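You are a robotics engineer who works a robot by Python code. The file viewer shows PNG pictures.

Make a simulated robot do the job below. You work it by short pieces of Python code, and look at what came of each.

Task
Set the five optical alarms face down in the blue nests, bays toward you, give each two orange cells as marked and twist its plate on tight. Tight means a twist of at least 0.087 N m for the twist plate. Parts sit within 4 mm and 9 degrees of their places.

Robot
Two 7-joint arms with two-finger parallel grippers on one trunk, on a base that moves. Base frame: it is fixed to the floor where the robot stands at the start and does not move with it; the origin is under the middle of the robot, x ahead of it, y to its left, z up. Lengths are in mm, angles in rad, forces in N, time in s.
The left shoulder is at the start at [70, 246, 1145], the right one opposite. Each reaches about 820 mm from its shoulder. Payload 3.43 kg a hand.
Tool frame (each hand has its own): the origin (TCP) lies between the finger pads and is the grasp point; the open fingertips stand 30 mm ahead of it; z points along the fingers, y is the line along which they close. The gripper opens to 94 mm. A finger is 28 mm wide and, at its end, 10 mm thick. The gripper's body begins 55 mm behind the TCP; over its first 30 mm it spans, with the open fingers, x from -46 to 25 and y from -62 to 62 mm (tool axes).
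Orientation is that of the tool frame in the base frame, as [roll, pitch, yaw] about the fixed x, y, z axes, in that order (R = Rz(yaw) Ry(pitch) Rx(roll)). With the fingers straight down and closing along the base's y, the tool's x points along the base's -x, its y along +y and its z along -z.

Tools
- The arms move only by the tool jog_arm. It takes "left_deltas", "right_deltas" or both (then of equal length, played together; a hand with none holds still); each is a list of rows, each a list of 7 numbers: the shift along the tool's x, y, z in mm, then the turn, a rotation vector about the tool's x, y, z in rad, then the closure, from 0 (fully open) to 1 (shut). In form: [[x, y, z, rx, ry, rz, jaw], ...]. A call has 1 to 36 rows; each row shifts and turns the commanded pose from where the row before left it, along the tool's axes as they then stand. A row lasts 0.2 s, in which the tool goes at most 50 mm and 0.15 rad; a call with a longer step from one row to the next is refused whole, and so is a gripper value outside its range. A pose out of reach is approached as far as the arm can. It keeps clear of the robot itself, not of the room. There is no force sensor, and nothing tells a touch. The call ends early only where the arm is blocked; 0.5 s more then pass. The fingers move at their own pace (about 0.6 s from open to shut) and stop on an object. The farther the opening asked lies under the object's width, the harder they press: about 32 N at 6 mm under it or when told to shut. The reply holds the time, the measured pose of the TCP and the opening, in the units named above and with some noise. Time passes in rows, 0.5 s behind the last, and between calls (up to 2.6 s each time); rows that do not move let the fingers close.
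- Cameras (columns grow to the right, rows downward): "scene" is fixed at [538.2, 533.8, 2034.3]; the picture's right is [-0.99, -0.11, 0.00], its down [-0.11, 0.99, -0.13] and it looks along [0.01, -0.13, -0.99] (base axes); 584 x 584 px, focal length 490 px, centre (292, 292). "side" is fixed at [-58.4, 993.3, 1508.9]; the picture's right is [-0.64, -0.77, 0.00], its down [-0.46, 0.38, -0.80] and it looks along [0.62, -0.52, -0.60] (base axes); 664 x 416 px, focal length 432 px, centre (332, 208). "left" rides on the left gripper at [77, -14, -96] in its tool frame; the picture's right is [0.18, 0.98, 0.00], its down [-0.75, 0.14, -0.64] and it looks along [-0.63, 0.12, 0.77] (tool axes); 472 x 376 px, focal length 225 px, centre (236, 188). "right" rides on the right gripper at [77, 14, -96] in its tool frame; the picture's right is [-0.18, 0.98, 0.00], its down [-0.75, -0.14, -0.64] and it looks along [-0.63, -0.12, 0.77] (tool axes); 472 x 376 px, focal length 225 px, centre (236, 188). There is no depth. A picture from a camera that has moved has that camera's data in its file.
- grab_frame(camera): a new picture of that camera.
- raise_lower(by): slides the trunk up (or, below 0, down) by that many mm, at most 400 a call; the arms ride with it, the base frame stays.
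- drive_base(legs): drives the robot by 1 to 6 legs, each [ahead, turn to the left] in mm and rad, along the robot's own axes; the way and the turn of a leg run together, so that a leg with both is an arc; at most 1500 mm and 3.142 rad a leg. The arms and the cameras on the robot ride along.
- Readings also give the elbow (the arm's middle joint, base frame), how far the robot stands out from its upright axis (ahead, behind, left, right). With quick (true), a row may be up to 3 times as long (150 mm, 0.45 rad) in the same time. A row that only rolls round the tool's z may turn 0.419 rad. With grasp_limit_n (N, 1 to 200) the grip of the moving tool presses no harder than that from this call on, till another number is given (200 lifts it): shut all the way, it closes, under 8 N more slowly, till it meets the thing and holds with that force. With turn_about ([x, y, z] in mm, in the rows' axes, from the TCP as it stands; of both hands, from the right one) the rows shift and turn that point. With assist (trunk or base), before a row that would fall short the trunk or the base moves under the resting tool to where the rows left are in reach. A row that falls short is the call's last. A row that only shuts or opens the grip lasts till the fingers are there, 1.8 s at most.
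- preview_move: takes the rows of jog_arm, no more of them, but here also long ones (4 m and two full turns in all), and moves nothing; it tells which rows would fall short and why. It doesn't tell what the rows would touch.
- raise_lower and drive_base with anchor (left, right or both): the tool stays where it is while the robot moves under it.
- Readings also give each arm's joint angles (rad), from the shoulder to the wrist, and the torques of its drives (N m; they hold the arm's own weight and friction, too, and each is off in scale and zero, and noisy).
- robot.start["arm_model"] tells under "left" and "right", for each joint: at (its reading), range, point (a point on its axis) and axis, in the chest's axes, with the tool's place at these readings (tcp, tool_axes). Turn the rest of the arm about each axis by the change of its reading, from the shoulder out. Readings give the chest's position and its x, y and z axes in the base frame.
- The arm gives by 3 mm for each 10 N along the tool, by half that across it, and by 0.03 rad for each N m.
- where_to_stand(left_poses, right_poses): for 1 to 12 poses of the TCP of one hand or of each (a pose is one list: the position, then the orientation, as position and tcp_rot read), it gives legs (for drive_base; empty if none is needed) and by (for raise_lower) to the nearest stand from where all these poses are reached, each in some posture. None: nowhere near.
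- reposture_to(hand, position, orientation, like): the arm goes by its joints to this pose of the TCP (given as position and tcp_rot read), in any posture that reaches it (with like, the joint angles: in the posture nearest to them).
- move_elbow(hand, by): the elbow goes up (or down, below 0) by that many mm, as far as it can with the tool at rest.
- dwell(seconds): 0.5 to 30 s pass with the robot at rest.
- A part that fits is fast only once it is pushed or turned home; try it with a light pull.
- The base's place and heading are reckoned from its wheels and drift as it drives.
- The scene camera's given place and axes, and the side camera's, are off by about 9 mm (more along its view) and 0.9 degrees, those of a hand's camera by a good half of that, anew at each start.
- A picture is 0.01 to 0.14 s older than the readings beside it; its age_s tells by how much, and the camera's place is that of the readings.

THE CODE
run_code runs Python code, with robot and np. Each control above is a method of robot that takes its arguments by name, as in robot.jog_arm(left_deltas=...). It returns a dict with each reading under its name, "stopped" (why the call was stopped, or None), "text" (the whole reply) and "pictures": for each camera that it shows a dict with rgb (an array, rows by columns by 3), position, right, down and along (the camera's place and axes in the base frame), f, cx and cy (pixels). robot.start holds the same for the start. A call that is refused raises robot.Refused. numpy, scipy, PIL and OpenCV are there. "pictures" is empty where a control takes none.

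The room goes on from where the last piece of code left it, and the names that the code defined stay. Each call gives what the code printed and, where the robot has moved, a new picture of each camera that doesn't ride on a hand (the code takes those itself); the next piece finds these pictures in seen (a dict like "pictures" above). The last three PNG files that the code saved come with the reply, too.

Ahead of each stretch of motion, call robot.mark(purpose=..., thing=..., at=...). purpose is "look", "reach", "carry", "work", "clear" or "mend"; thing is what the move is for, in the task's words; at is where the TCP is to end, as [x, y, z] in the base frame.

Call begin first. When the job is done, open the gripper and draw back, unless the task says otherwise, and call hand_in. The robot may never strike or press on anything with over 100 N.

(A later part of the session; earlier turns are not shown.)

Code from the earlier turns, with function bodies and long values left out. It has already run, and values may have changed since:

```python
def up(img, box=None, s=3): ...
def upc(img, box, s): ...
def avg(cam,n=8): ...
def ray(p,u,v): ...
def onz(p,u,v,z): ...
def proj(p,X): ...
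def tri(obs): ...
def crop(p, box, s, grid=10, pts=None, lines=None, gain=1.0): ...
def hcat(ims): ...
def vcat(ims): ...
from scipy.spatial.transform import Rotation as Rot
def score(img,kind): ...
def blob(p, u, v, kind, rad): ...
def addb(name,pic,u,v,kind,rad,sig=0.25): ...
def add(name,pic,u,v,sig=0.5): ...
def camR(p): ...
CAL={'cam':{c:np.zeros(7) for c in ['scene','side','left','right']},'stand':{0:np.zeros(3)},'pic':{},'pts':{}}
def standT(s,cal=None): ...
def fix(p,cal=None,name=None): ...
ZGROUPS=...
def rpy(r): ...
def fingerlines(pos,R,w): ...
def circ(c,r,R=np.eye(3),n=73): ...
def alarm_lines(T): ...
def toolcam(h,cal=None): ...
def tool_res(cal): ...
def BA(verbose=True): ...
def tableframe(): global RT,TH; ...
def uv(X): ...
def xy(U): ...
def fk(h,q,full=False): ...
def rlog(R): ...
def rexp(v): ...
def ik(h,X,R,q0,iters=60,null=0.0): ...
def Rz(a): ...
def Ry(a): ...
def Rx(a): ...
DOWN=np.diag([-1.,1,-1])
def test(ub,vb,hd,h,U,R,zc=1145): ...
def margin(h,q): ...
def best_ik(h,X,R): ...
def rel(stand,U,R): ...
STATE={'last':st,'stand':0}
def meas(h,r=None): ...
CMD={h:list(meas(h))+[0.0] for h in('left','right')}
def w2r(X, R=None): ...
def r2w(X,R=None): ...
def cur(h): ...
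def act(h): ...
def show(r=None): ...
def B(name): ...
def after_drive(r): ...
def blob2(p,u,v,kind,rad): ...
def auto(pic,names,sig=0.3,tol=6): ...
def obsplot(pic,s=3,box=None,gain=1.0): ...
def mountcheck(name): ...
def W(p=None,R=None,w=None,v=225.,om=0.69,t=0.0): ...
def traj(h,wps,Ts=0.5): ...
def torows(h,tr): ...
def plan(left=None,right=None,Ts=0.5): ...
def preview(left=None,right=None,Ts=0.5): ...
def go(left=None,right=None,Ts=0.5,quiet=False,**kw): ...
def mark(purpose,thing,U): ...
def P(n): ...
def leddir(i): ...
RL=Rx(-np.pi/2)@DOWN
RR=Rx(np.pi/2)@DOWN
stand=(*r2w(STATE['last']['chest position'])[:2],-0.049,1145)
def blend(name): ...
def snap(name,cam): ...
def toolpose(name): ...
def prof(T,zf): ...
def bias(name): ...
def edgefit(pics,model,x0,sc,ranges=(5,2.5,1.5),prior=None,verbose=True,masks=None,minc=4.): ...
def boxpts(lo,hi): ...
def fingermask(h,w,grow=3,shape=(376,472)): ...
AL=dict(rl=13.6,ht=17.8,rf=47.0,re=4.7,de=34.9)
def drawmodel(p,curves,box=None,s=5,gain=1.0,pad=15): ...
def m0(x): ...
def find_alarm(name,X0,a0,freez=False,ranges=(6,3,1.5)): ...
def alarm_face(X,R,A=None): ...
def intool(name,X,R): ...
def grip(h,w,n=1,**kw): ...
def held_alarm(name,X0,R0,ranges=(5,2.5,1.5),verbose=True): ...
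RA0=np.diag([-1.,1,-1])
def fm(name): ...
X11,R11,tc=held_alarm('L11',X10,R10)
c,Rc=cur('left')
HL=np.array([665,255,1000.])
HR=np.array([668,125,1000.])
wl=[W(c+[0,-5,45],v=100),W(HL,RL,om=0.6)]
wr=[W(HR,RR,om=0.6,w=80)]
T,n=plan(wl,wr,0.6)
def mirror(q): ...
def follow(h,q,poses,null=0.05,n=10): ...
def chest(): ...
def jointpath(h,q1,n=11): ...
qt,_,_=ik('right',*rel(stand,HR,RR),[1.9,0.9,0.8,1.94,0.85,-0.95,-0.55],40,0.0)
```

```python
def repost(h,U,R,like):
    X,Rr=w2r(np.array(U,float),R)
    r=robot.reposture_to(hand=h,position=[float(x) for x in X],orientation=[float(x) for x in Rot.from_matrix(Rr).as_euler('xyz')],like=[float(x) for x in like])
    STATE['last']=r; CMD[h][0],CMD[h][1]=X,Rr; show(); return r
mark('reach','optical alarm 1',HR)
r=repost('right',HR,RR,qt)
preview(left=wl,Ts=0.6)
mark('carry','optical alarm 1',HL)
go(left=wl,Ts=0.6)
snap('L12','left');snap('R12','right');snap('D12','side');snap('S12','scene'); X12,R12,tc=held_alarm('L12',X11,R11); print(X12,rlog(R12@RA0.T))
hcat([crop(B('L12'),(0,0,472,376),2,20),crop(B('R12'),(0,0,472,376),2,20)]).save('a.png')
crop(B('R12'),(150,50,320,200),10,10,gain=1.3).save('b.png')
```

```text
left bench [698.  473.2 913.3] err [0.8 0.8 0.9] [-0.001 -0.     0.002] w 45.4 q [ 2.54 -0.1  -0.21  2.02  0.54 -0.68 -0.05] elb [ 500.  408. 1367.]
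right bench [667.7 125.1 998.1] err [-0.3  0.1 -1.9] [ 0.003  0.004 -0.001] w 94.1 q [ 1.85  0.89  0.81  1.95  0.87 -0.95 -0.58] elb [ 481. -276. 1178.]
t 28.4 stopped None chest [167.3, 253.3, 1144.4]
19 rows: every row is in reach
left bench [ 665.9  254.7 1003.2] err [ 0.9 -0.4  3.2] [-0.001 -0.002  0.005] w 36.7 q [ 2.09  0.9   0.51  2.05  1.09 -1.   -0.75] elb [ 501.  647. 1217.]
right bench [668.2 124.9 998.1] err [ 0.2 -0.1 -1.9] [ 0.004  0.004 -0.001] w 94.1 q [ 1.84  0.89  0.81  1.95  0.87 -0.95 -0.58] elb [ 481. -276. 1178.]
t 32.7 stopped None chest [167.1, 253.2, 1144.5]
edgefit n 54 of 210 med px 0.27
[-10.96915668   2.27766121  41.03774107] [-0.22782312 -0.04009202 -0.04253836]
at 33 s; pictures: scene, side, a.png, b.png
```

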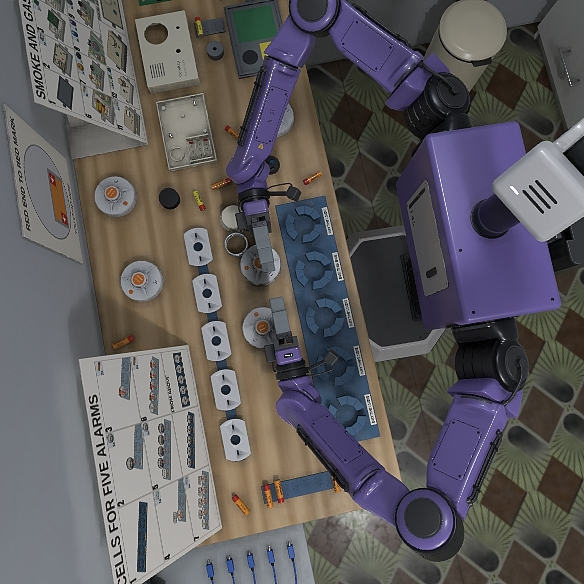

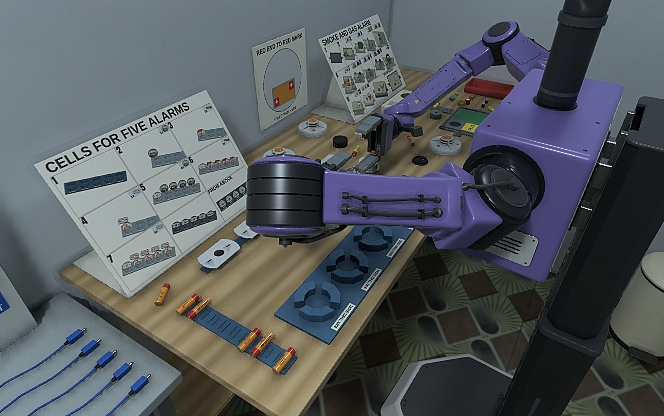

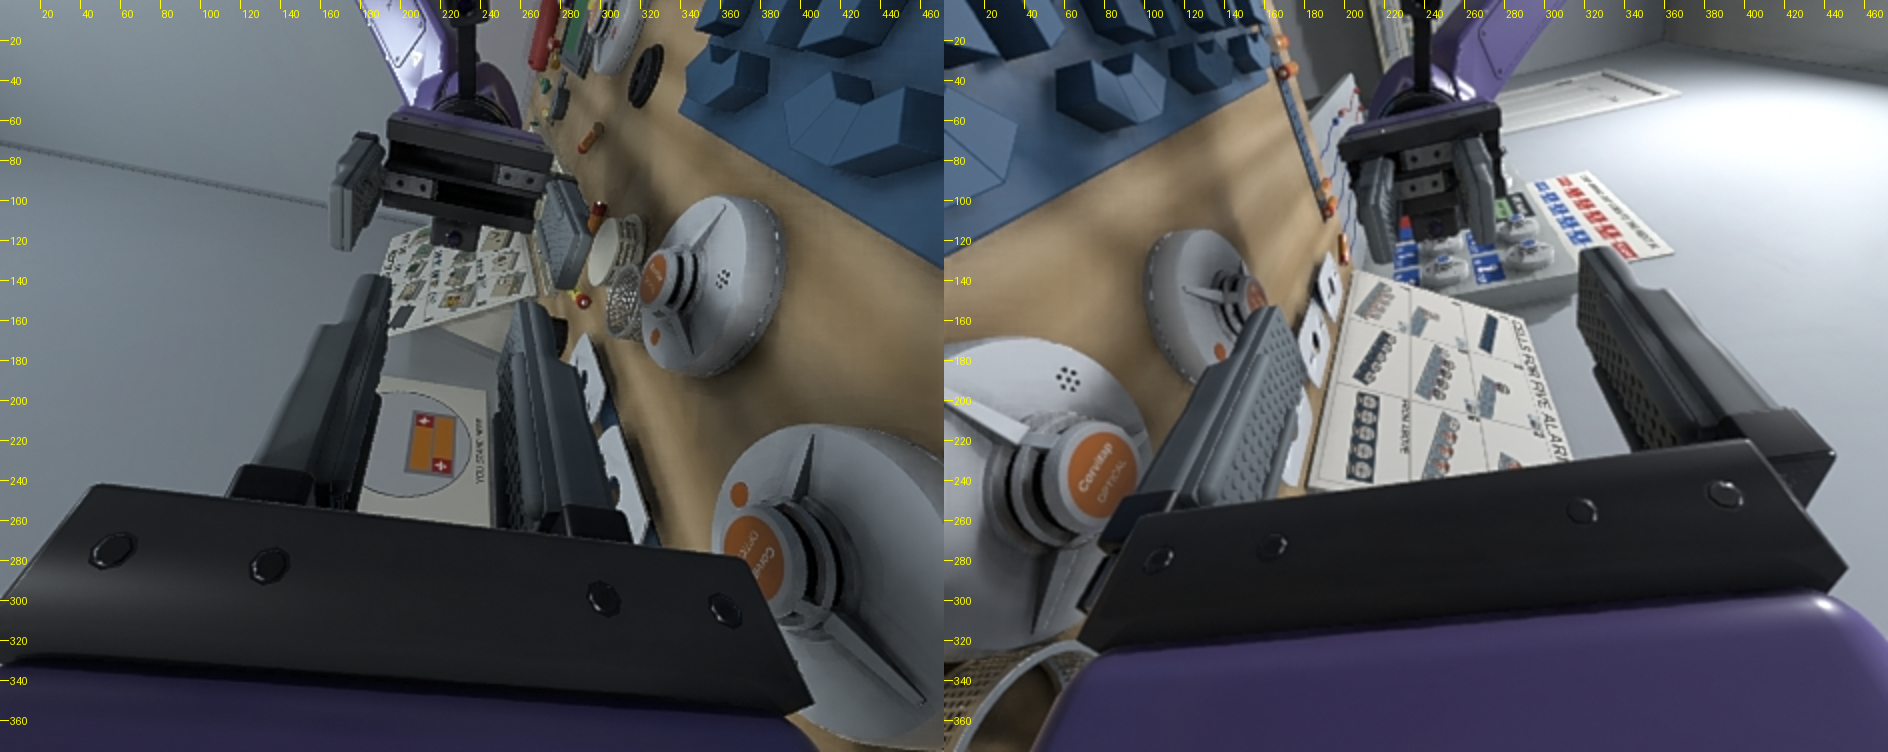

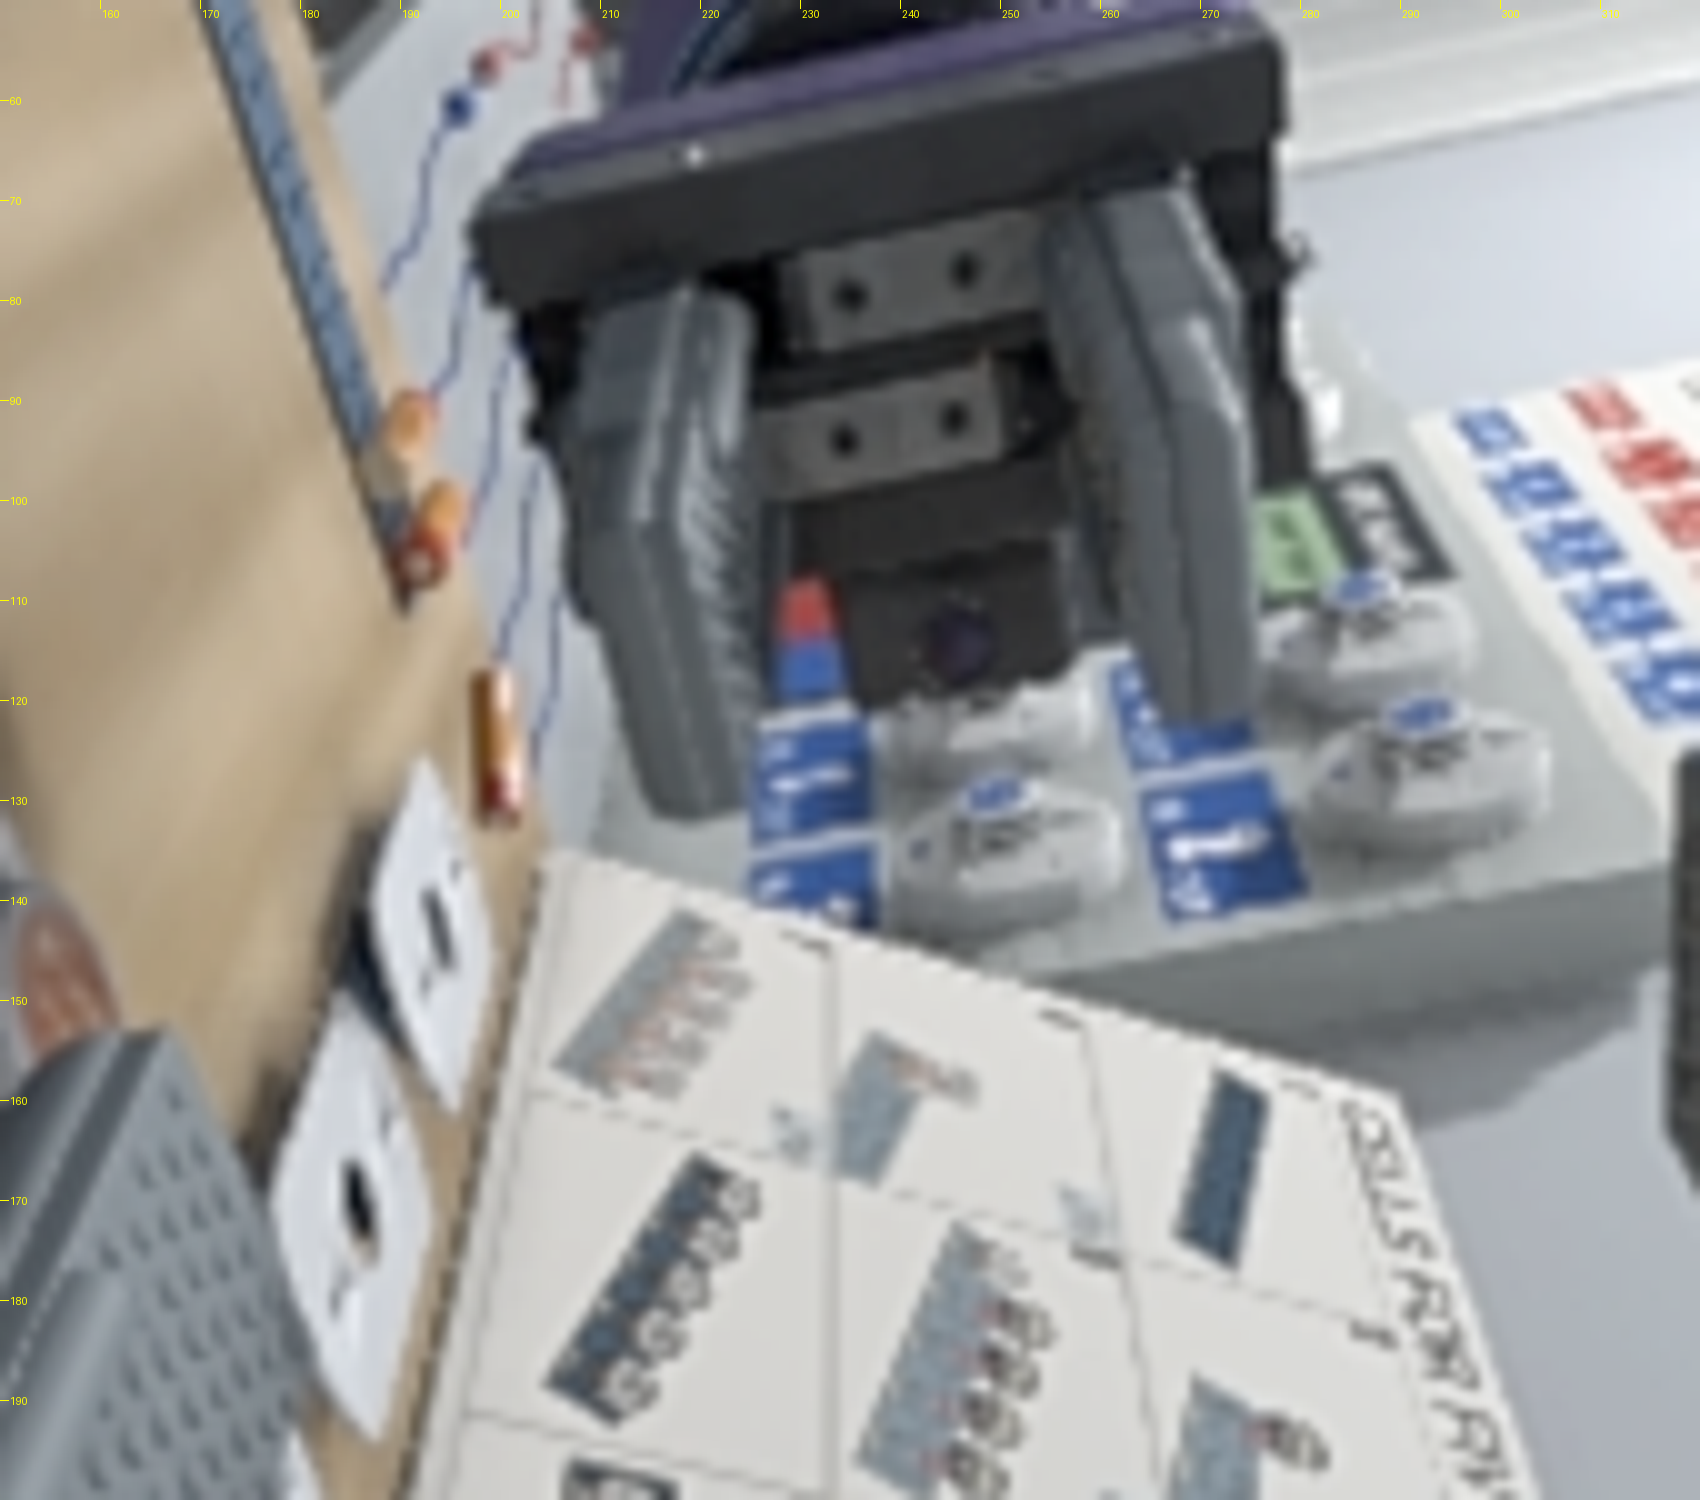

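```python
hcat([crop(B('S1'),(170,160,310,360),6,10),crop(B('S12'),(170,160,310,360),6,10)]).save('a.png')
crop(B('L12'),(270,60,472,376),6,10,gain=1.4).rotate(-90,expand=True).save('b.png')
crop(B('R12'),(0,100,200,376),6,10,gain=1.3).rotate(90,expand=True).save('c.png')
```

```text
at 33 s; pictures: a.png, b.png, c.png
```

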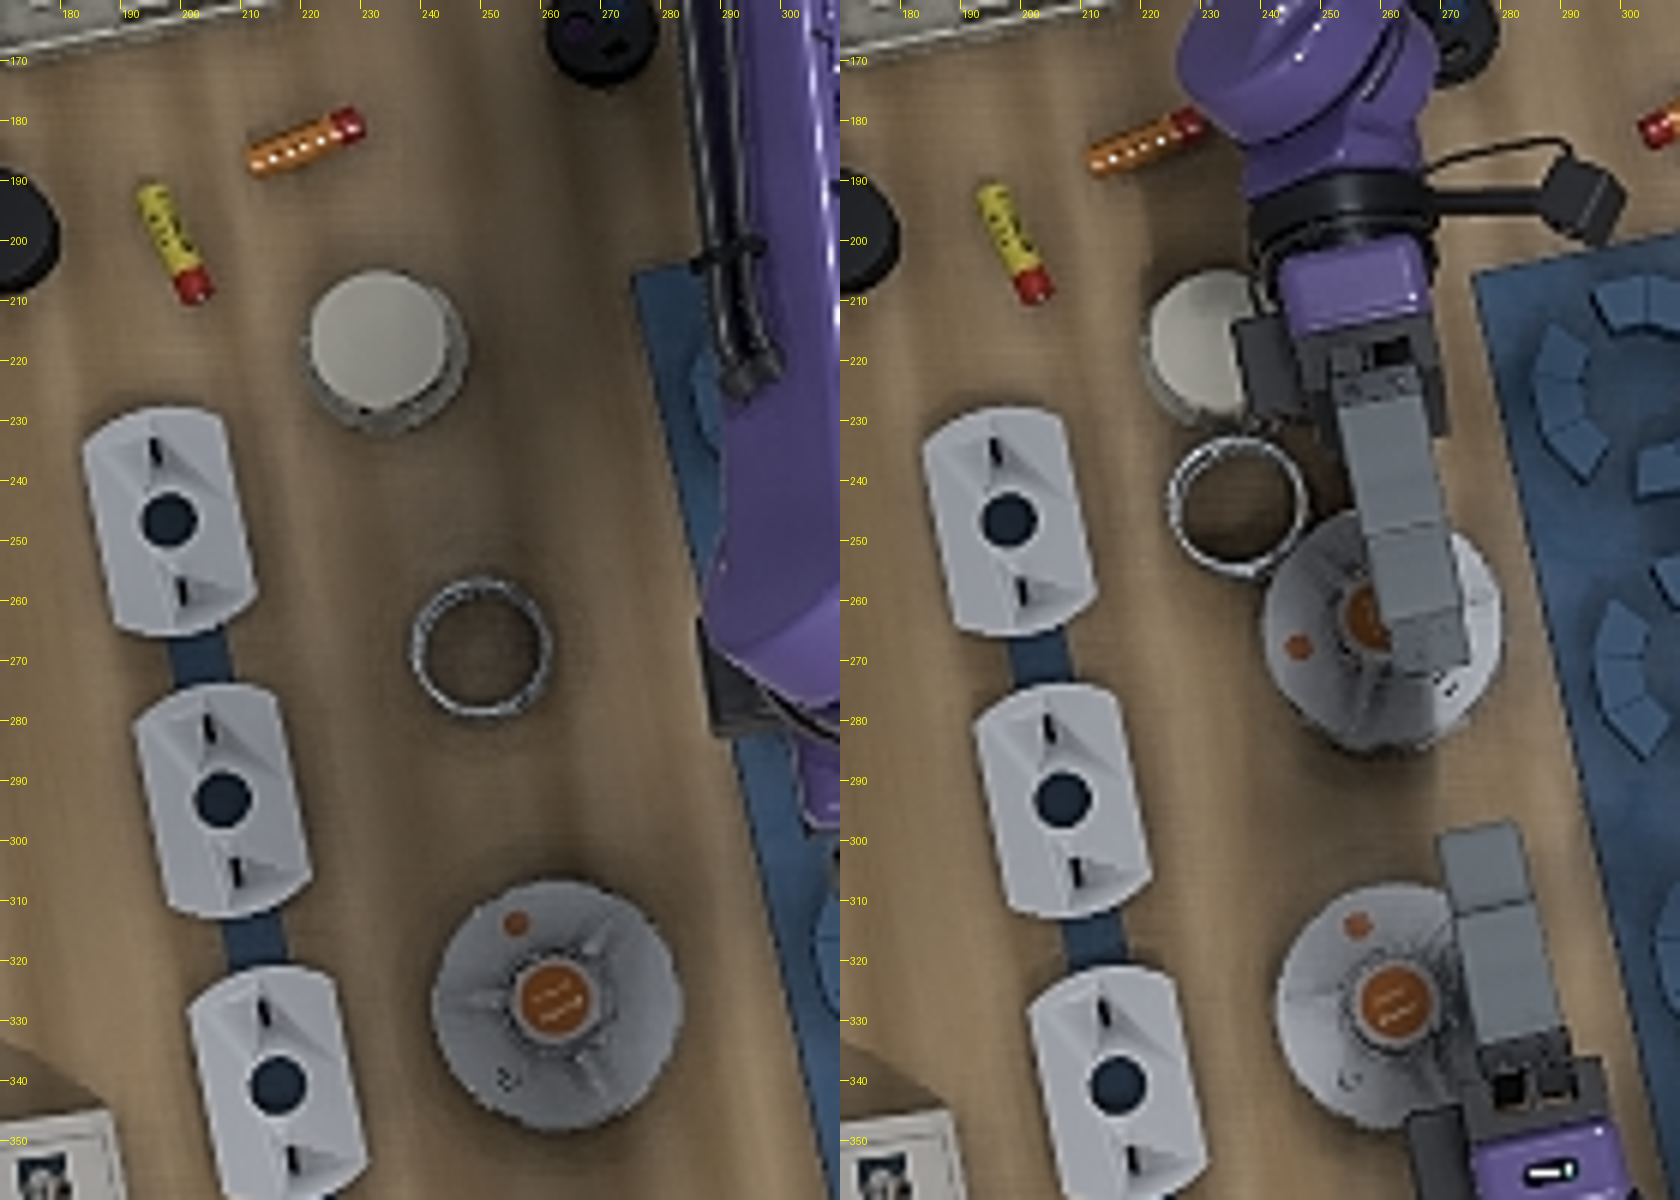

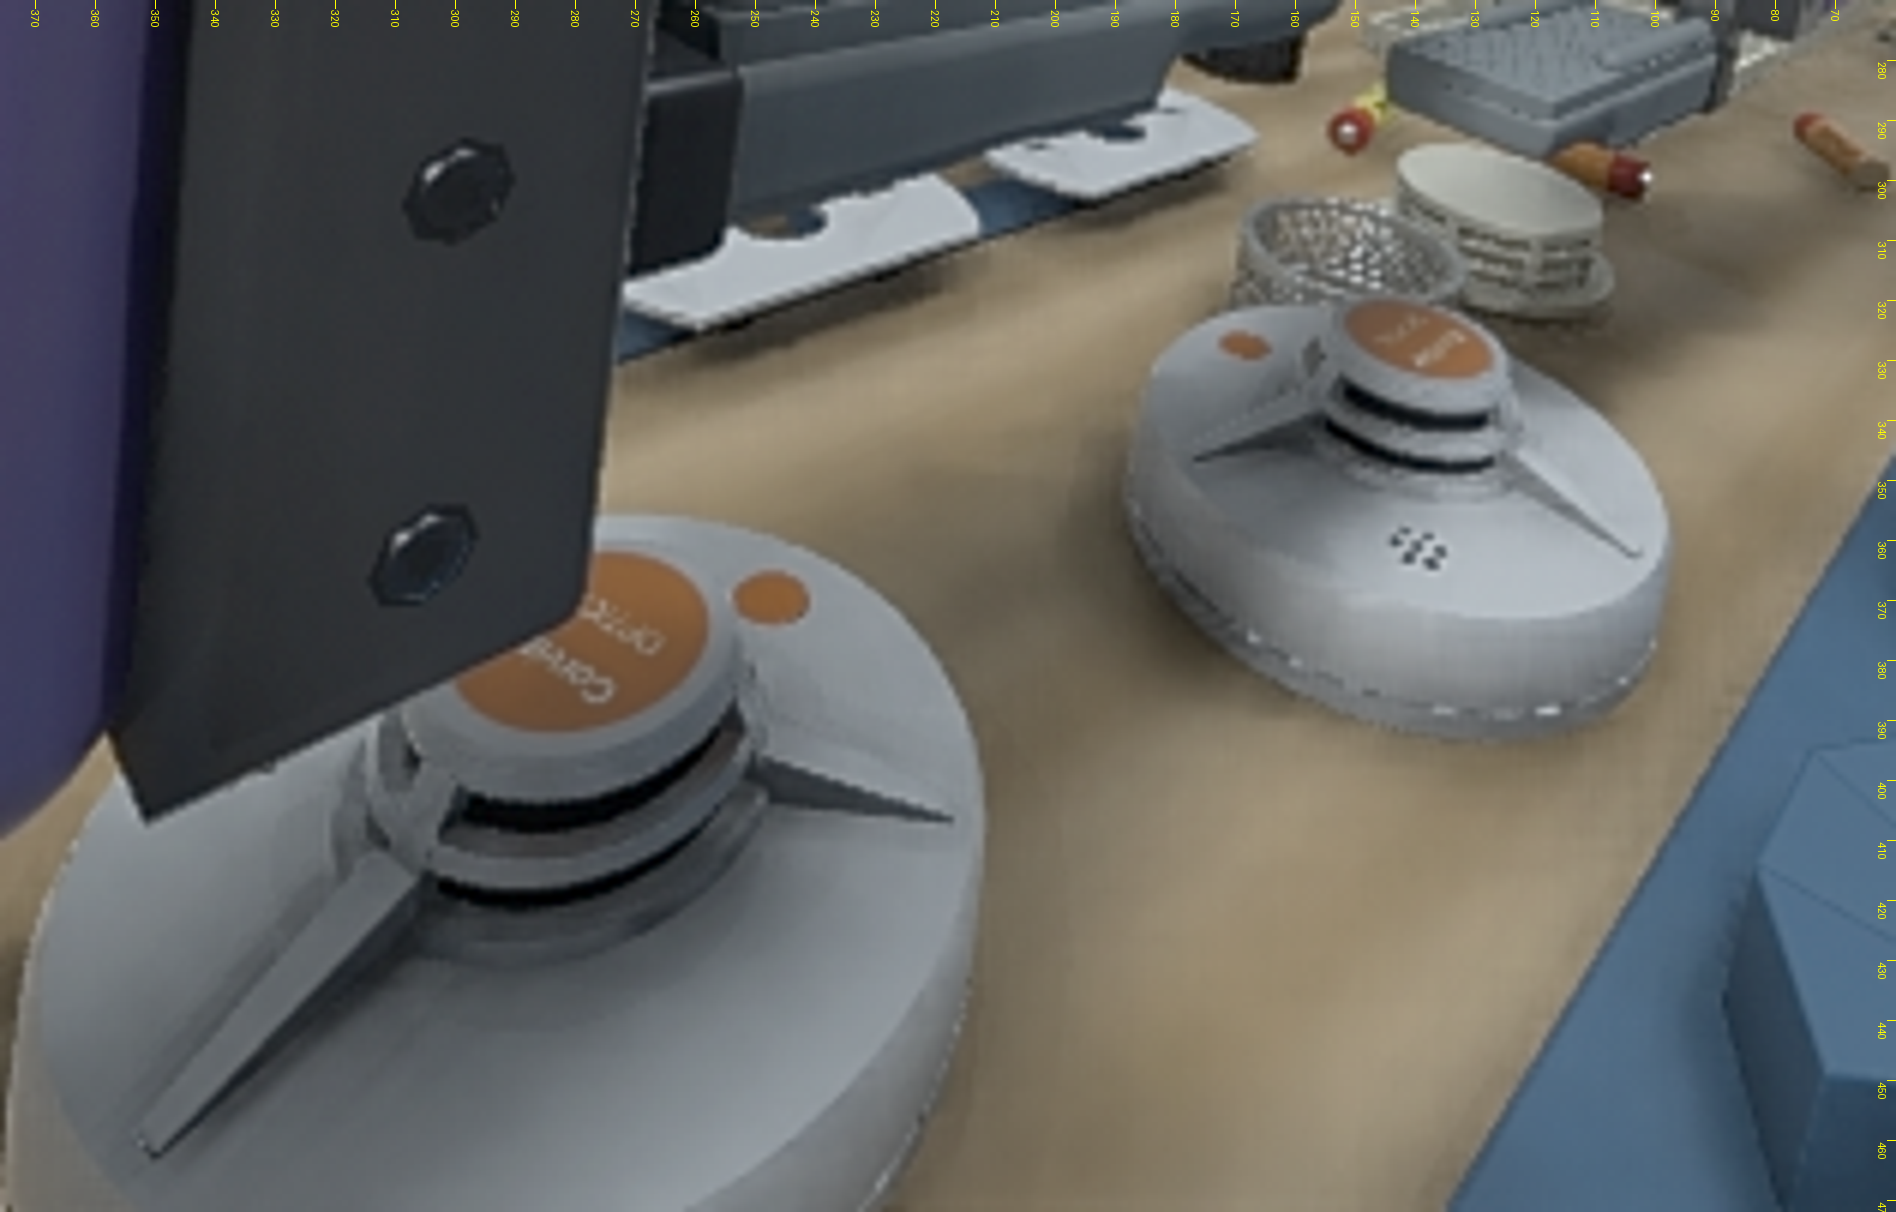

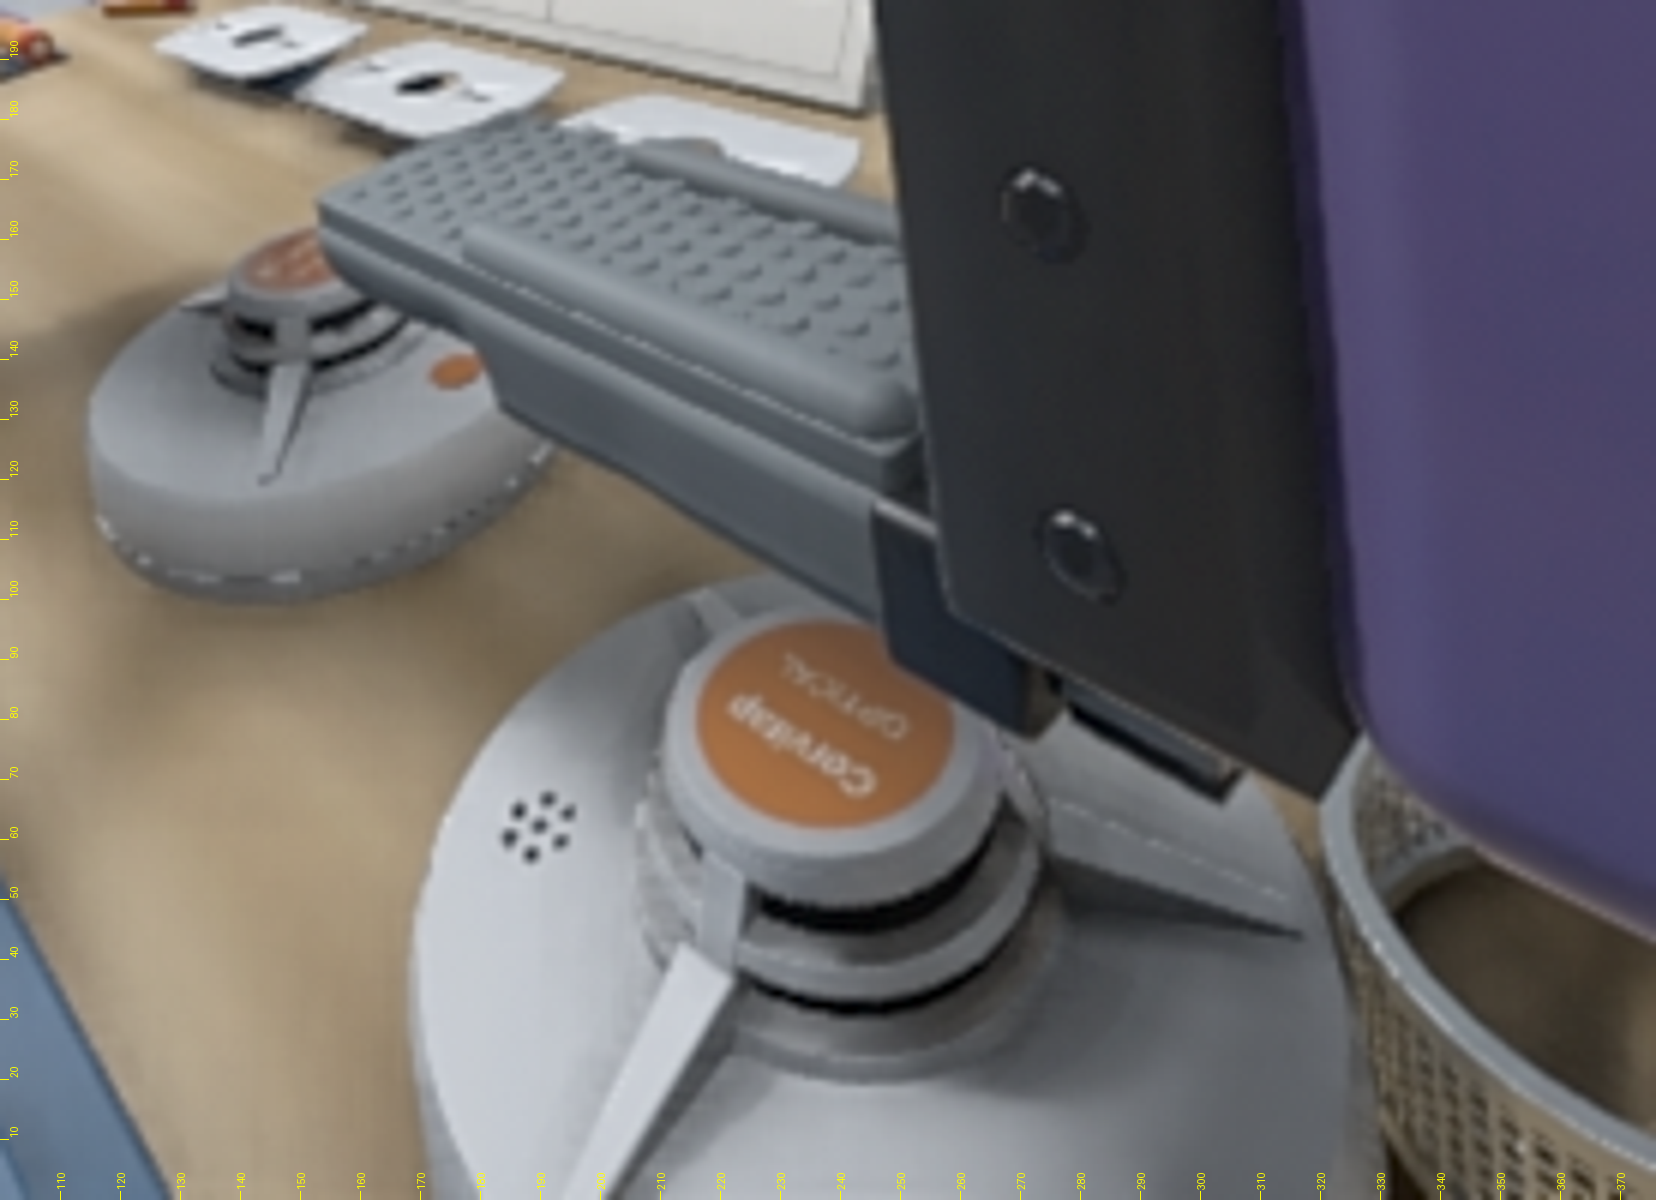

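```python
addb('T1b','L12',328,141.3,'orange',15,.5); addb('E1b','L12',327.8,168.2,'orange',5.5,.4); add('Z1b','L12',361.5,139.3,.4)
addb('E2','L12',369.7,247.2,'orange',8,.5)
addb('T1b','R12',79,237.8,'orange',25,1.0); add('Z1b','R12',62.3,189.8,.4); addb('E2','R12',138,176,'orange',5,.4)
addb('E1b','S12',246.4,267.9,'orange',3.5)
ZGROUPS[0]+=['T1b']; ZGROUPS[1]+=['E1b','Z1b']
for pic,nm_ in(('R12','H1'),('R12','H2')): print(np.round(proj(B(pic),P(nm_)),1))
add('H1','R12',193.5,143,.7); add('H2','R12',186,170,.7)
SD=BA(); tableframe(); TIP=CAL['par']['tip'][2]
for n in['T1b','E1b','Z1b','T2','E2','B1','H1']: print(n,np.round(P(n),1))
ZF=P('T2')[2]-AL['ht']
d=P('E1b')-P('T1b'); a1=np.arctan2(d[1],d[0])
xb=find_alarm('L12',P('T1b'),a1,True,(3,1.5)); print(xb)
xr=find_alarm('R12',P('T2'),leddir(2),True,(3,1.5)); print(xr,P('T2'),ZF)
def rim(x,prof): return [circ(x[:3]+[0,0,h],r,n=181) for r,h in prof]
pf=[(47.4,0),(49.5,-4),(49.5,-13),(50,-16.5)]
a=drawmodel(B('L12'),rim(xb,pf),(310,90,400,195),10,gain=1.3).rotate(-90,expand=True); b_=crop(B('L12'),(310,90,400,195),10,20,gain=1.3).rotate(-90,expand=True)
vcat([a,b_]).save('a.png')
vcat([drawmodel(B('R12'),rim(xr,pf),(92,108,165,200),12,gain=1.3).rotate(90,expand=True),crop(B('R12'),(92,108,165,200),12,20,gain=1.3).rotate(90,expand=True)]).save('b.png')
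```

```text
moved T1b L12 [326.85811163 139.00656408] 328 141.3 213.0
moved T1b R12 [ 78.38935239 236.68230243] 79 237.8 1102.0555555555557
[193.7 142.7]
[185.7 170.7]
cost 28.1 n 363 175
scene [ 3.7 -1.6 12. ] [-0.0007  0.0141  0.0118  0.0006] sd [4.9 3.7 3.2] [0.0031 0.0043 0.0021 0.002 ]
side [  2.2   2.5 -11.1] [-0.0016  0.0054  0.0037 -0.0005] sd [2.  1.7 3.1] [0.0016 0.002  0.0019 0.0019]
left [ 7.6 -5.3  1.8] [-0.0038  0.0009 -0.0109  0.0004] sd [0.2 0.6 0.8] [0.0022 0.0017 0.0013 0.0017]
right [-4.6  0.7 -2.4] [ 0.0068 -0.0018  0.0094 -0.0003] sd [0.3 0.5 0.8] [0.0022 0.0019 0.0015 0.0017]
stand 1 [-1.8549  3.4675  0.0078] [1.1191 1.4068 0.0024]
tip [13.51 47.62 29.16] [0.22 0.39 0.8 ]
scr [ 24.75  38.84 -64.71] [1.   0.79 0.75]
scr2 [21.28  0.    0.  ] [0.43 1.   1.  ]
T1b [683.5 117.9 888.7]
E1b [719.2 121.  871.2]
Z1b [664.9 147.3 871.2]
T2 [709.1 267.  888.7]
E2 [718.5 233.8 871.2]
B1 [503.3 506.9 856.4]
H1 [822.6 506.4 865.2]
edgefit n 191 of 210 med px 0.14
[684.98461064 117.31729066 869.06368958   0.05736993]
edgefit n 90 of 210 med px 0.15
[708.65025539 265.1656203  870.70230966  -1.34677225] [709.13345625 267.03834447 888.70476238] 869.3596949240412
at 33 s; pictures: a.png, b.png
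```

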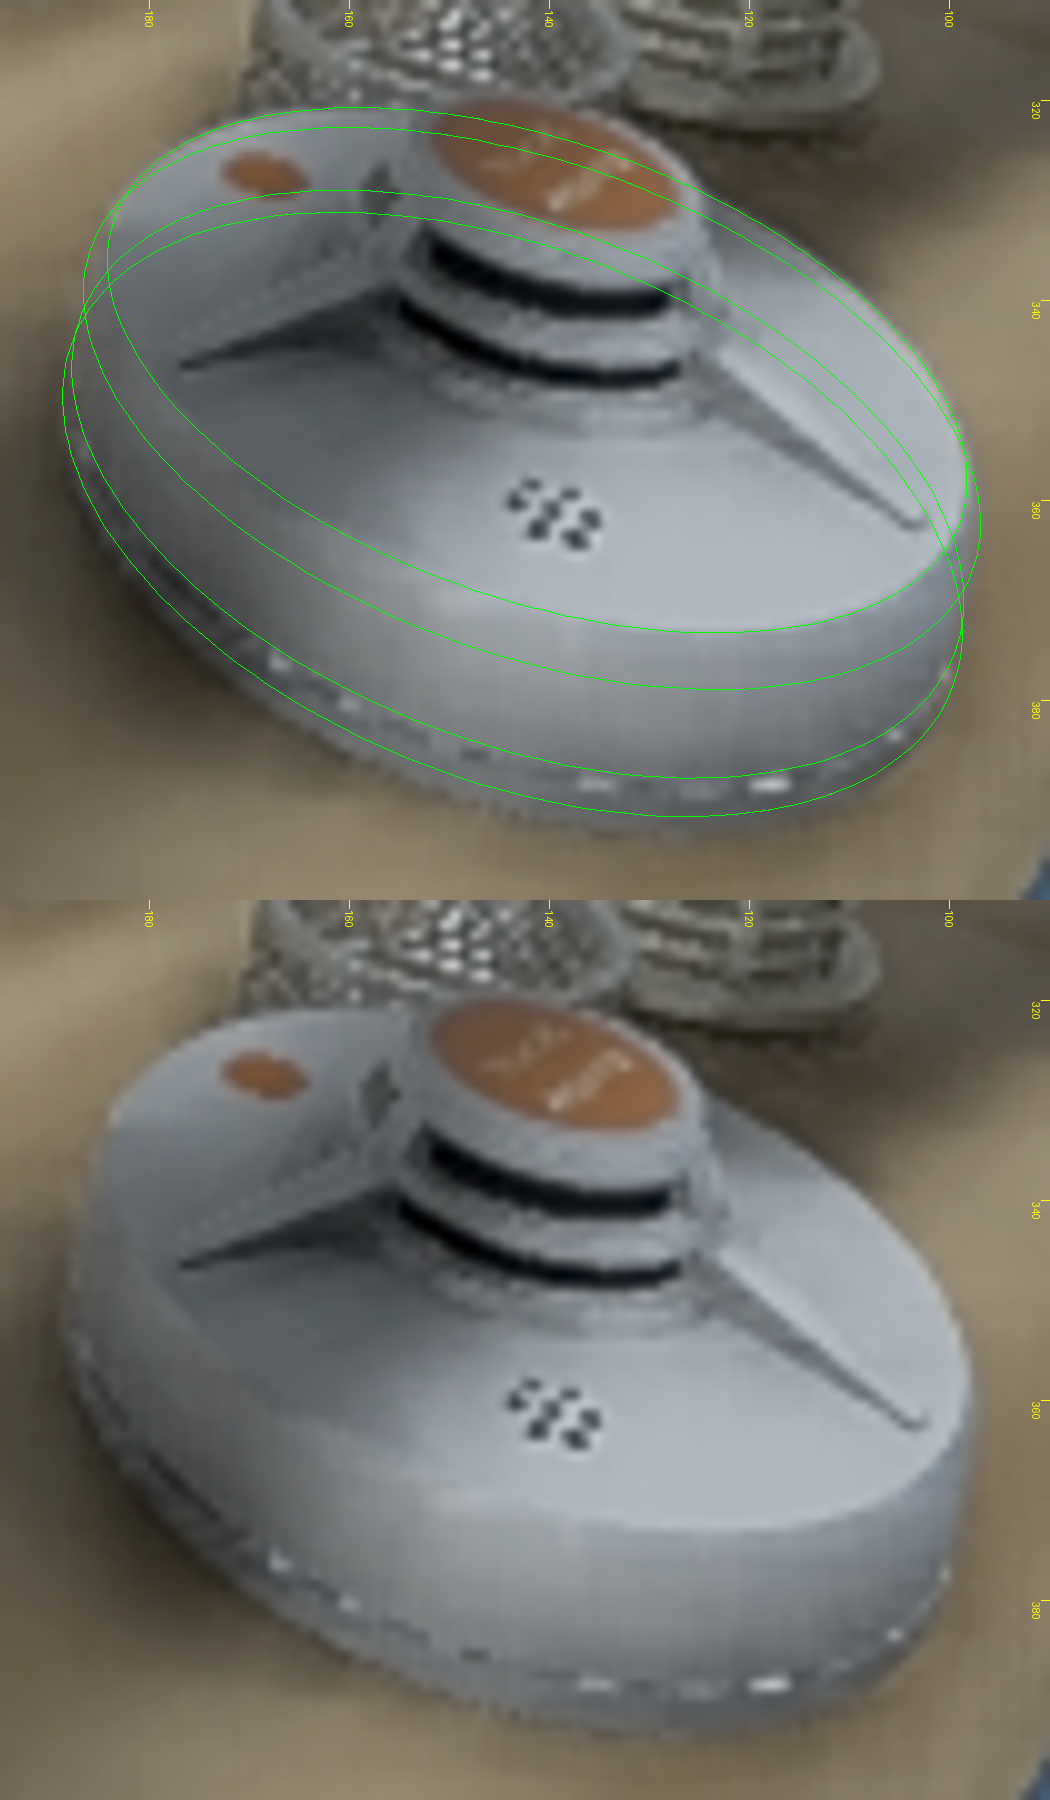

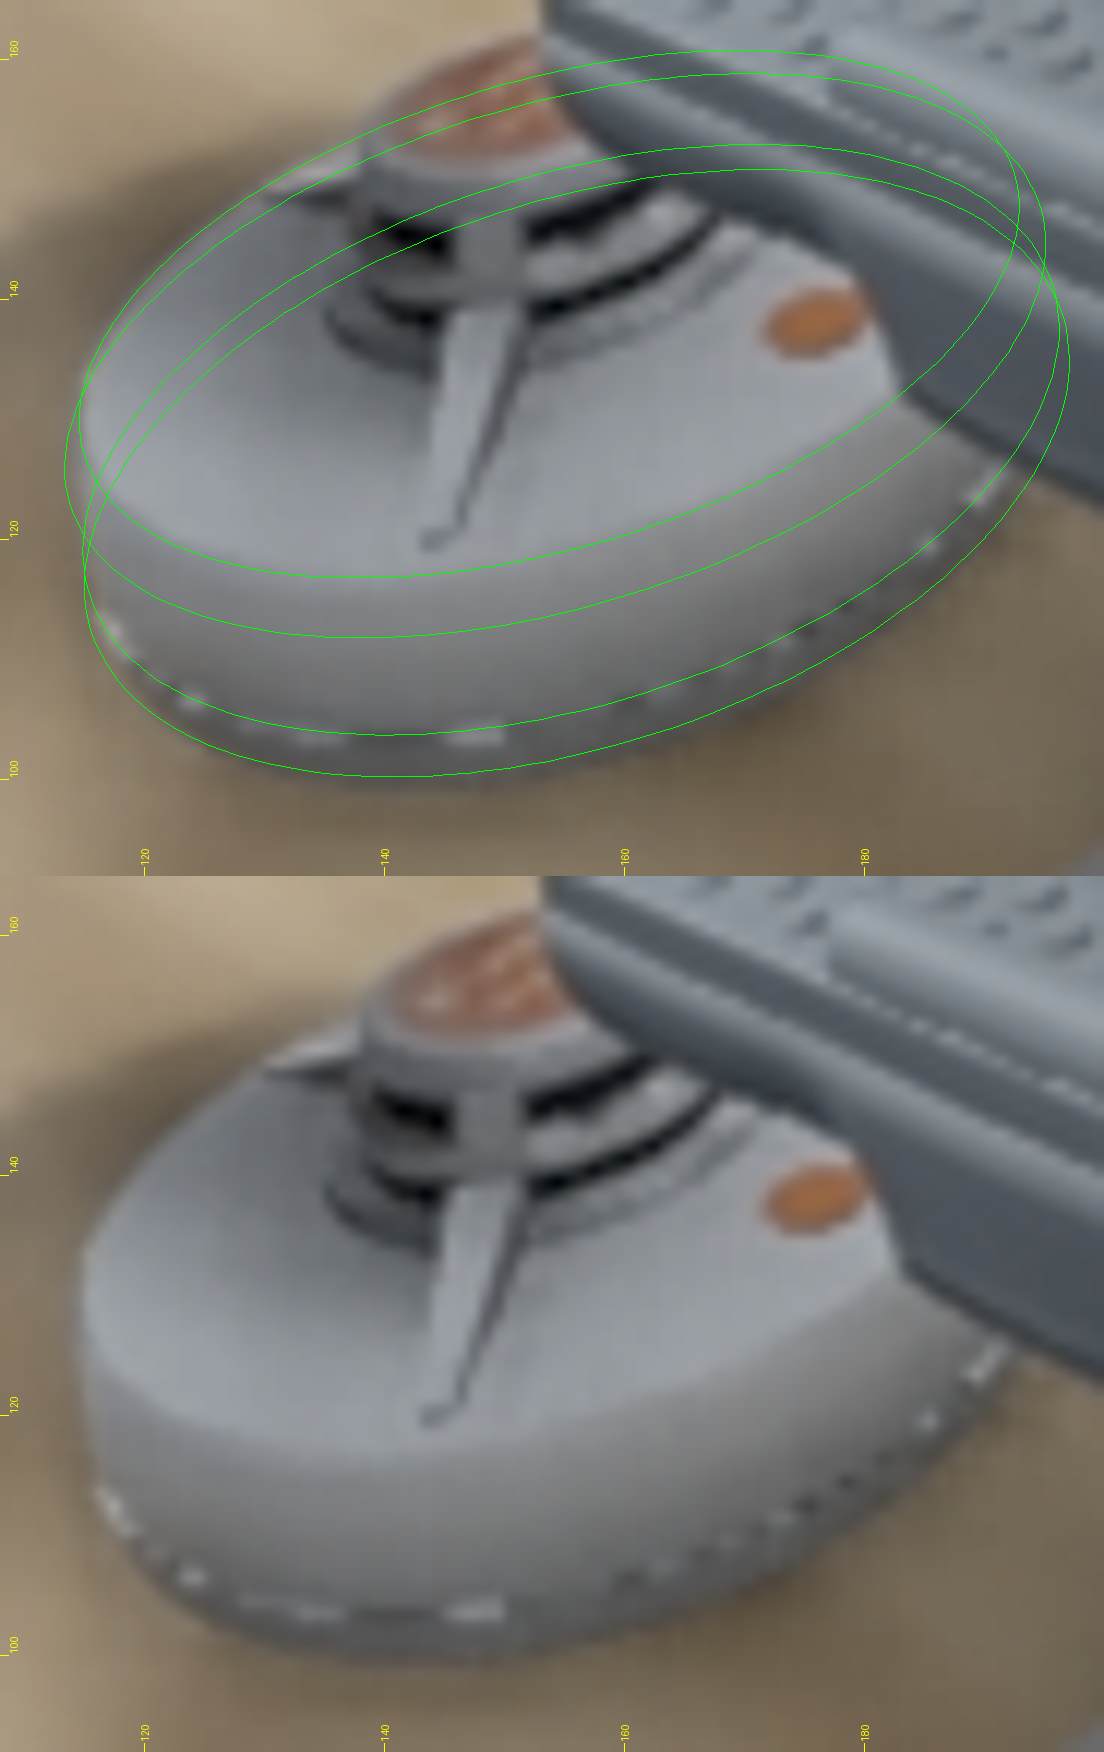

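```python
def span_grasp(Xa,ang,sgn,th=np.radians(6.5),hi=3.3):
    """Xa face centre; ang: direction of the rib where the outer finger goes; sgn +1: tool y points to the outer finger"""
    e=np.array([np.cos(ang),np.sin(ang),0]); z=np.array([0,0,1.])
    Pi=Xa-23.1*e+hi*z; Po=Xa+48.3*e+(hi-71.4*np.tan(th))*z
    c=e*np.cos(th)-z*np.sin(th); zt=-z*np.cos(th)-e*np.sin(th); y=sgn*c
    return (Pi+Po)/2-TIP*zt,np.stack([np.cross(y,zt),y,zt],1)
Xa=np.r_[P('T1b')[:2],ZF]; la=0.065
g,Rg=span_grasp(Xa,la+np.pi/3,1); print(g,Rg)
wr=[W(g+[0,0,48],Rg,92)]; wl=[W(np.array([665,305,990.]),RL,70,v=60)]
preview(left=wl,right=wr)
mark('mend','optical alarm 1',g+[0,0,48])
go(left=wl,right=wr)
snap('R13','right');snap('L13','left')
xa=find_alarm('R13',Xa,la); print(xa,bias('R13'))
hcat([drawmodel(B('R13'),alarm_face(xa[:3],Rz(xa[3])),(60,20,380,260),3.5),crop(B('L13'),(190,20,450,260),3.3,20)]).save('a.png')
```

```text
[690.50416606 132.11799973 897.56083566] [[-0.89667369  0.43984641 -0.05011417]
 [ 0.4426921   0.89090974 -0.10150634]
 [ 0.         -0.11320321 -0.99357186]]
15 rows: every row is in reach
left bench [666.4 305.2 991.4] err [1.4 0.2 1.4] [ 0.    -0.002 -0.004] w 69.6 q [ 2.15  1.    0.39  2.01  0.99 -1.13 -0.63] elb [ 482.  667. 1211.]
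right bench [691.3 132.5 945.2] err [ 0.8  0.3 -0.4] [-0.     0.    -0.002] w 94.1 q [ 2.51 -0.26  0.46  1.7   0.08 -1.02  1.34] elb [ 483.   23. 1355.]
t 36.7 stopped None chest [167.3, 253.4, 1144.7]
edgefit n 199 of 210 med px 0.13
[683.95136188 117.87669825 869.36853494   0.06037704] [ 1.19598678  0.52647053 -0.29177934]
at 37 s; pictures: scene, side, a.png
```

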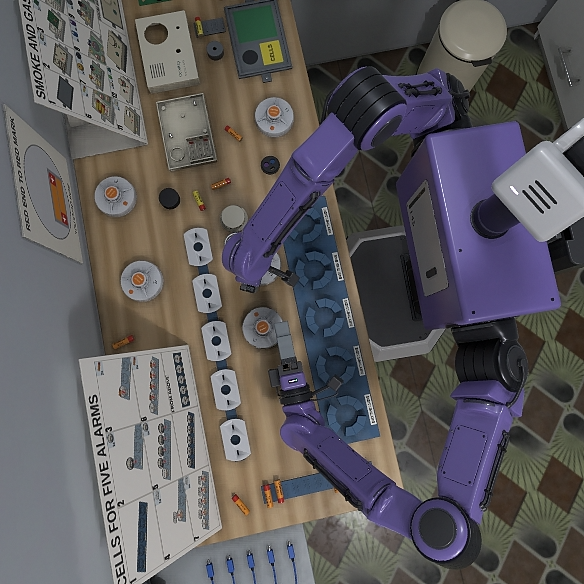

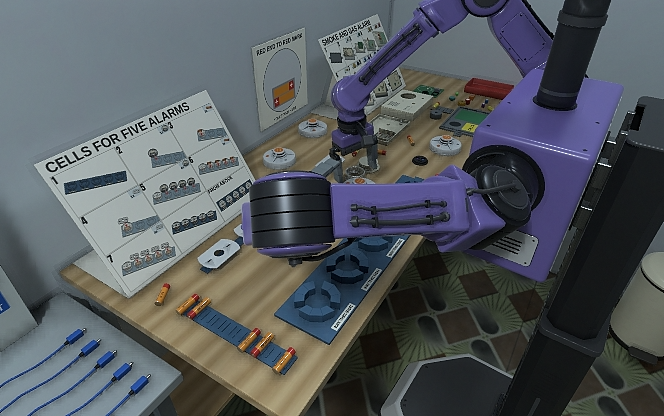

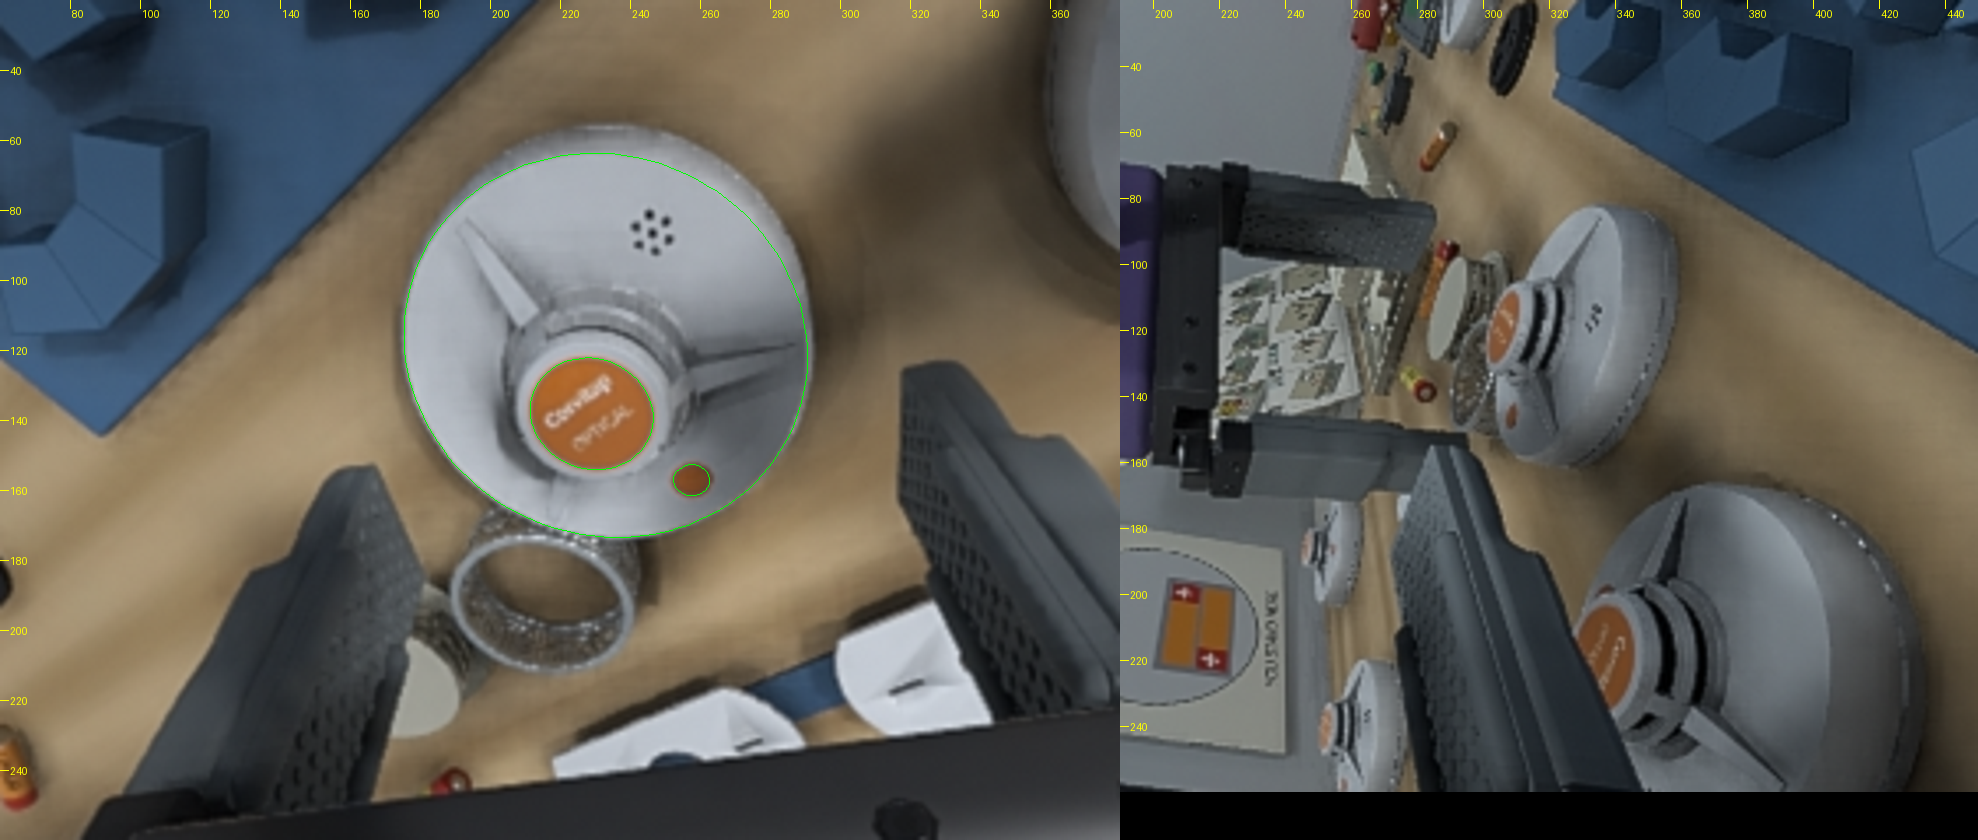

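```python
b=bias('R13'); g,Rg=span_grasp(xa[:3],xa[3]+np.pi/3,1); g=g-b
mark('mend','optical alarm 1',g)
go(right=[W(g+[0,0,16],Rg,88,v=90),W(g,Rg,86,v=50)],Ts=0.3)
snap('R14','right')
XA,RA=intool('R13',xa[:3],Rz(xa[3])); Xe=Rg.T@(xa[:3]-g-b); Re=Rg.T@Rz(xa[3])
X14,R14,tc=held_alarm('R14',Xe,Re); print(Xe,X14,rlog(R14@Re.T))
r=grip('right',60)
snap('R15','right');snap('L15','left'); X15,R15,tc=held_alarm('R15',X14,R14); print(X15,rlog(R15@Re.T))
hcat([drawmodel(tc,alarm_face(X15,R15),(120,50,350,250),5),crop(B('L15'),(250,50,390,200),6,20)]).save('a.png')
```

```text
left bench [666.6 305.1 991.3] err [1.6 0.  1.3] [ 0.    -0.002 -0.004] w 69.6 q [ 2.15  1.    0.39  2.01  0.99 -1.13 -0.63] elb [ 482.  667. 1211.]
right bench [691.9 130.5 897.2] err [ 2.  -1.1 -0.7] [-0.001  0.003  0.005] w 86.3 q [ 2.36 -0.2   0.49  1.68 -0.14 -0.94  1.45] elb [ 514.    5. 1326.]
t 38.1 stopped None chest [168.8, 252.1, 1144.3]
edgefit n 186 of 210 med px 0.13
[  0.         -12.60588899  29.81985421] [  1.1842609  -11.66916852  30.89713249] [ 0.00264202 -0.00634253  0.00204693]
left bench [666.4 305.2 991.4] err [1.4 0.2 1.4] [ 0.    -0.002 -0.004] w 69.6 q [ 2.15  1.    0.39  2.01  0.99 -1.13 -0.63] elb [ 482.  667. 1211.]
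right bench [691.8 130.7 897.2] err [ 2.  -0.9 -0.7] [-0.002  0.005  0.004] w 71.9 q [ 2.36 -0.21  0.49  1.68 -0.14 -0.94  1.45] elb [ 512.    6. 1326.]
t 38.7 stopped None chest [168.5, 252.3, 1144.3]
edgefit n 176 of 210 med px 0.1
[  0.79542102 -13.17749365  31.05144796] [ 0.00354041 -0.00583601  0.00686059]
at 39 s; pictures: scene, side, a.png
```

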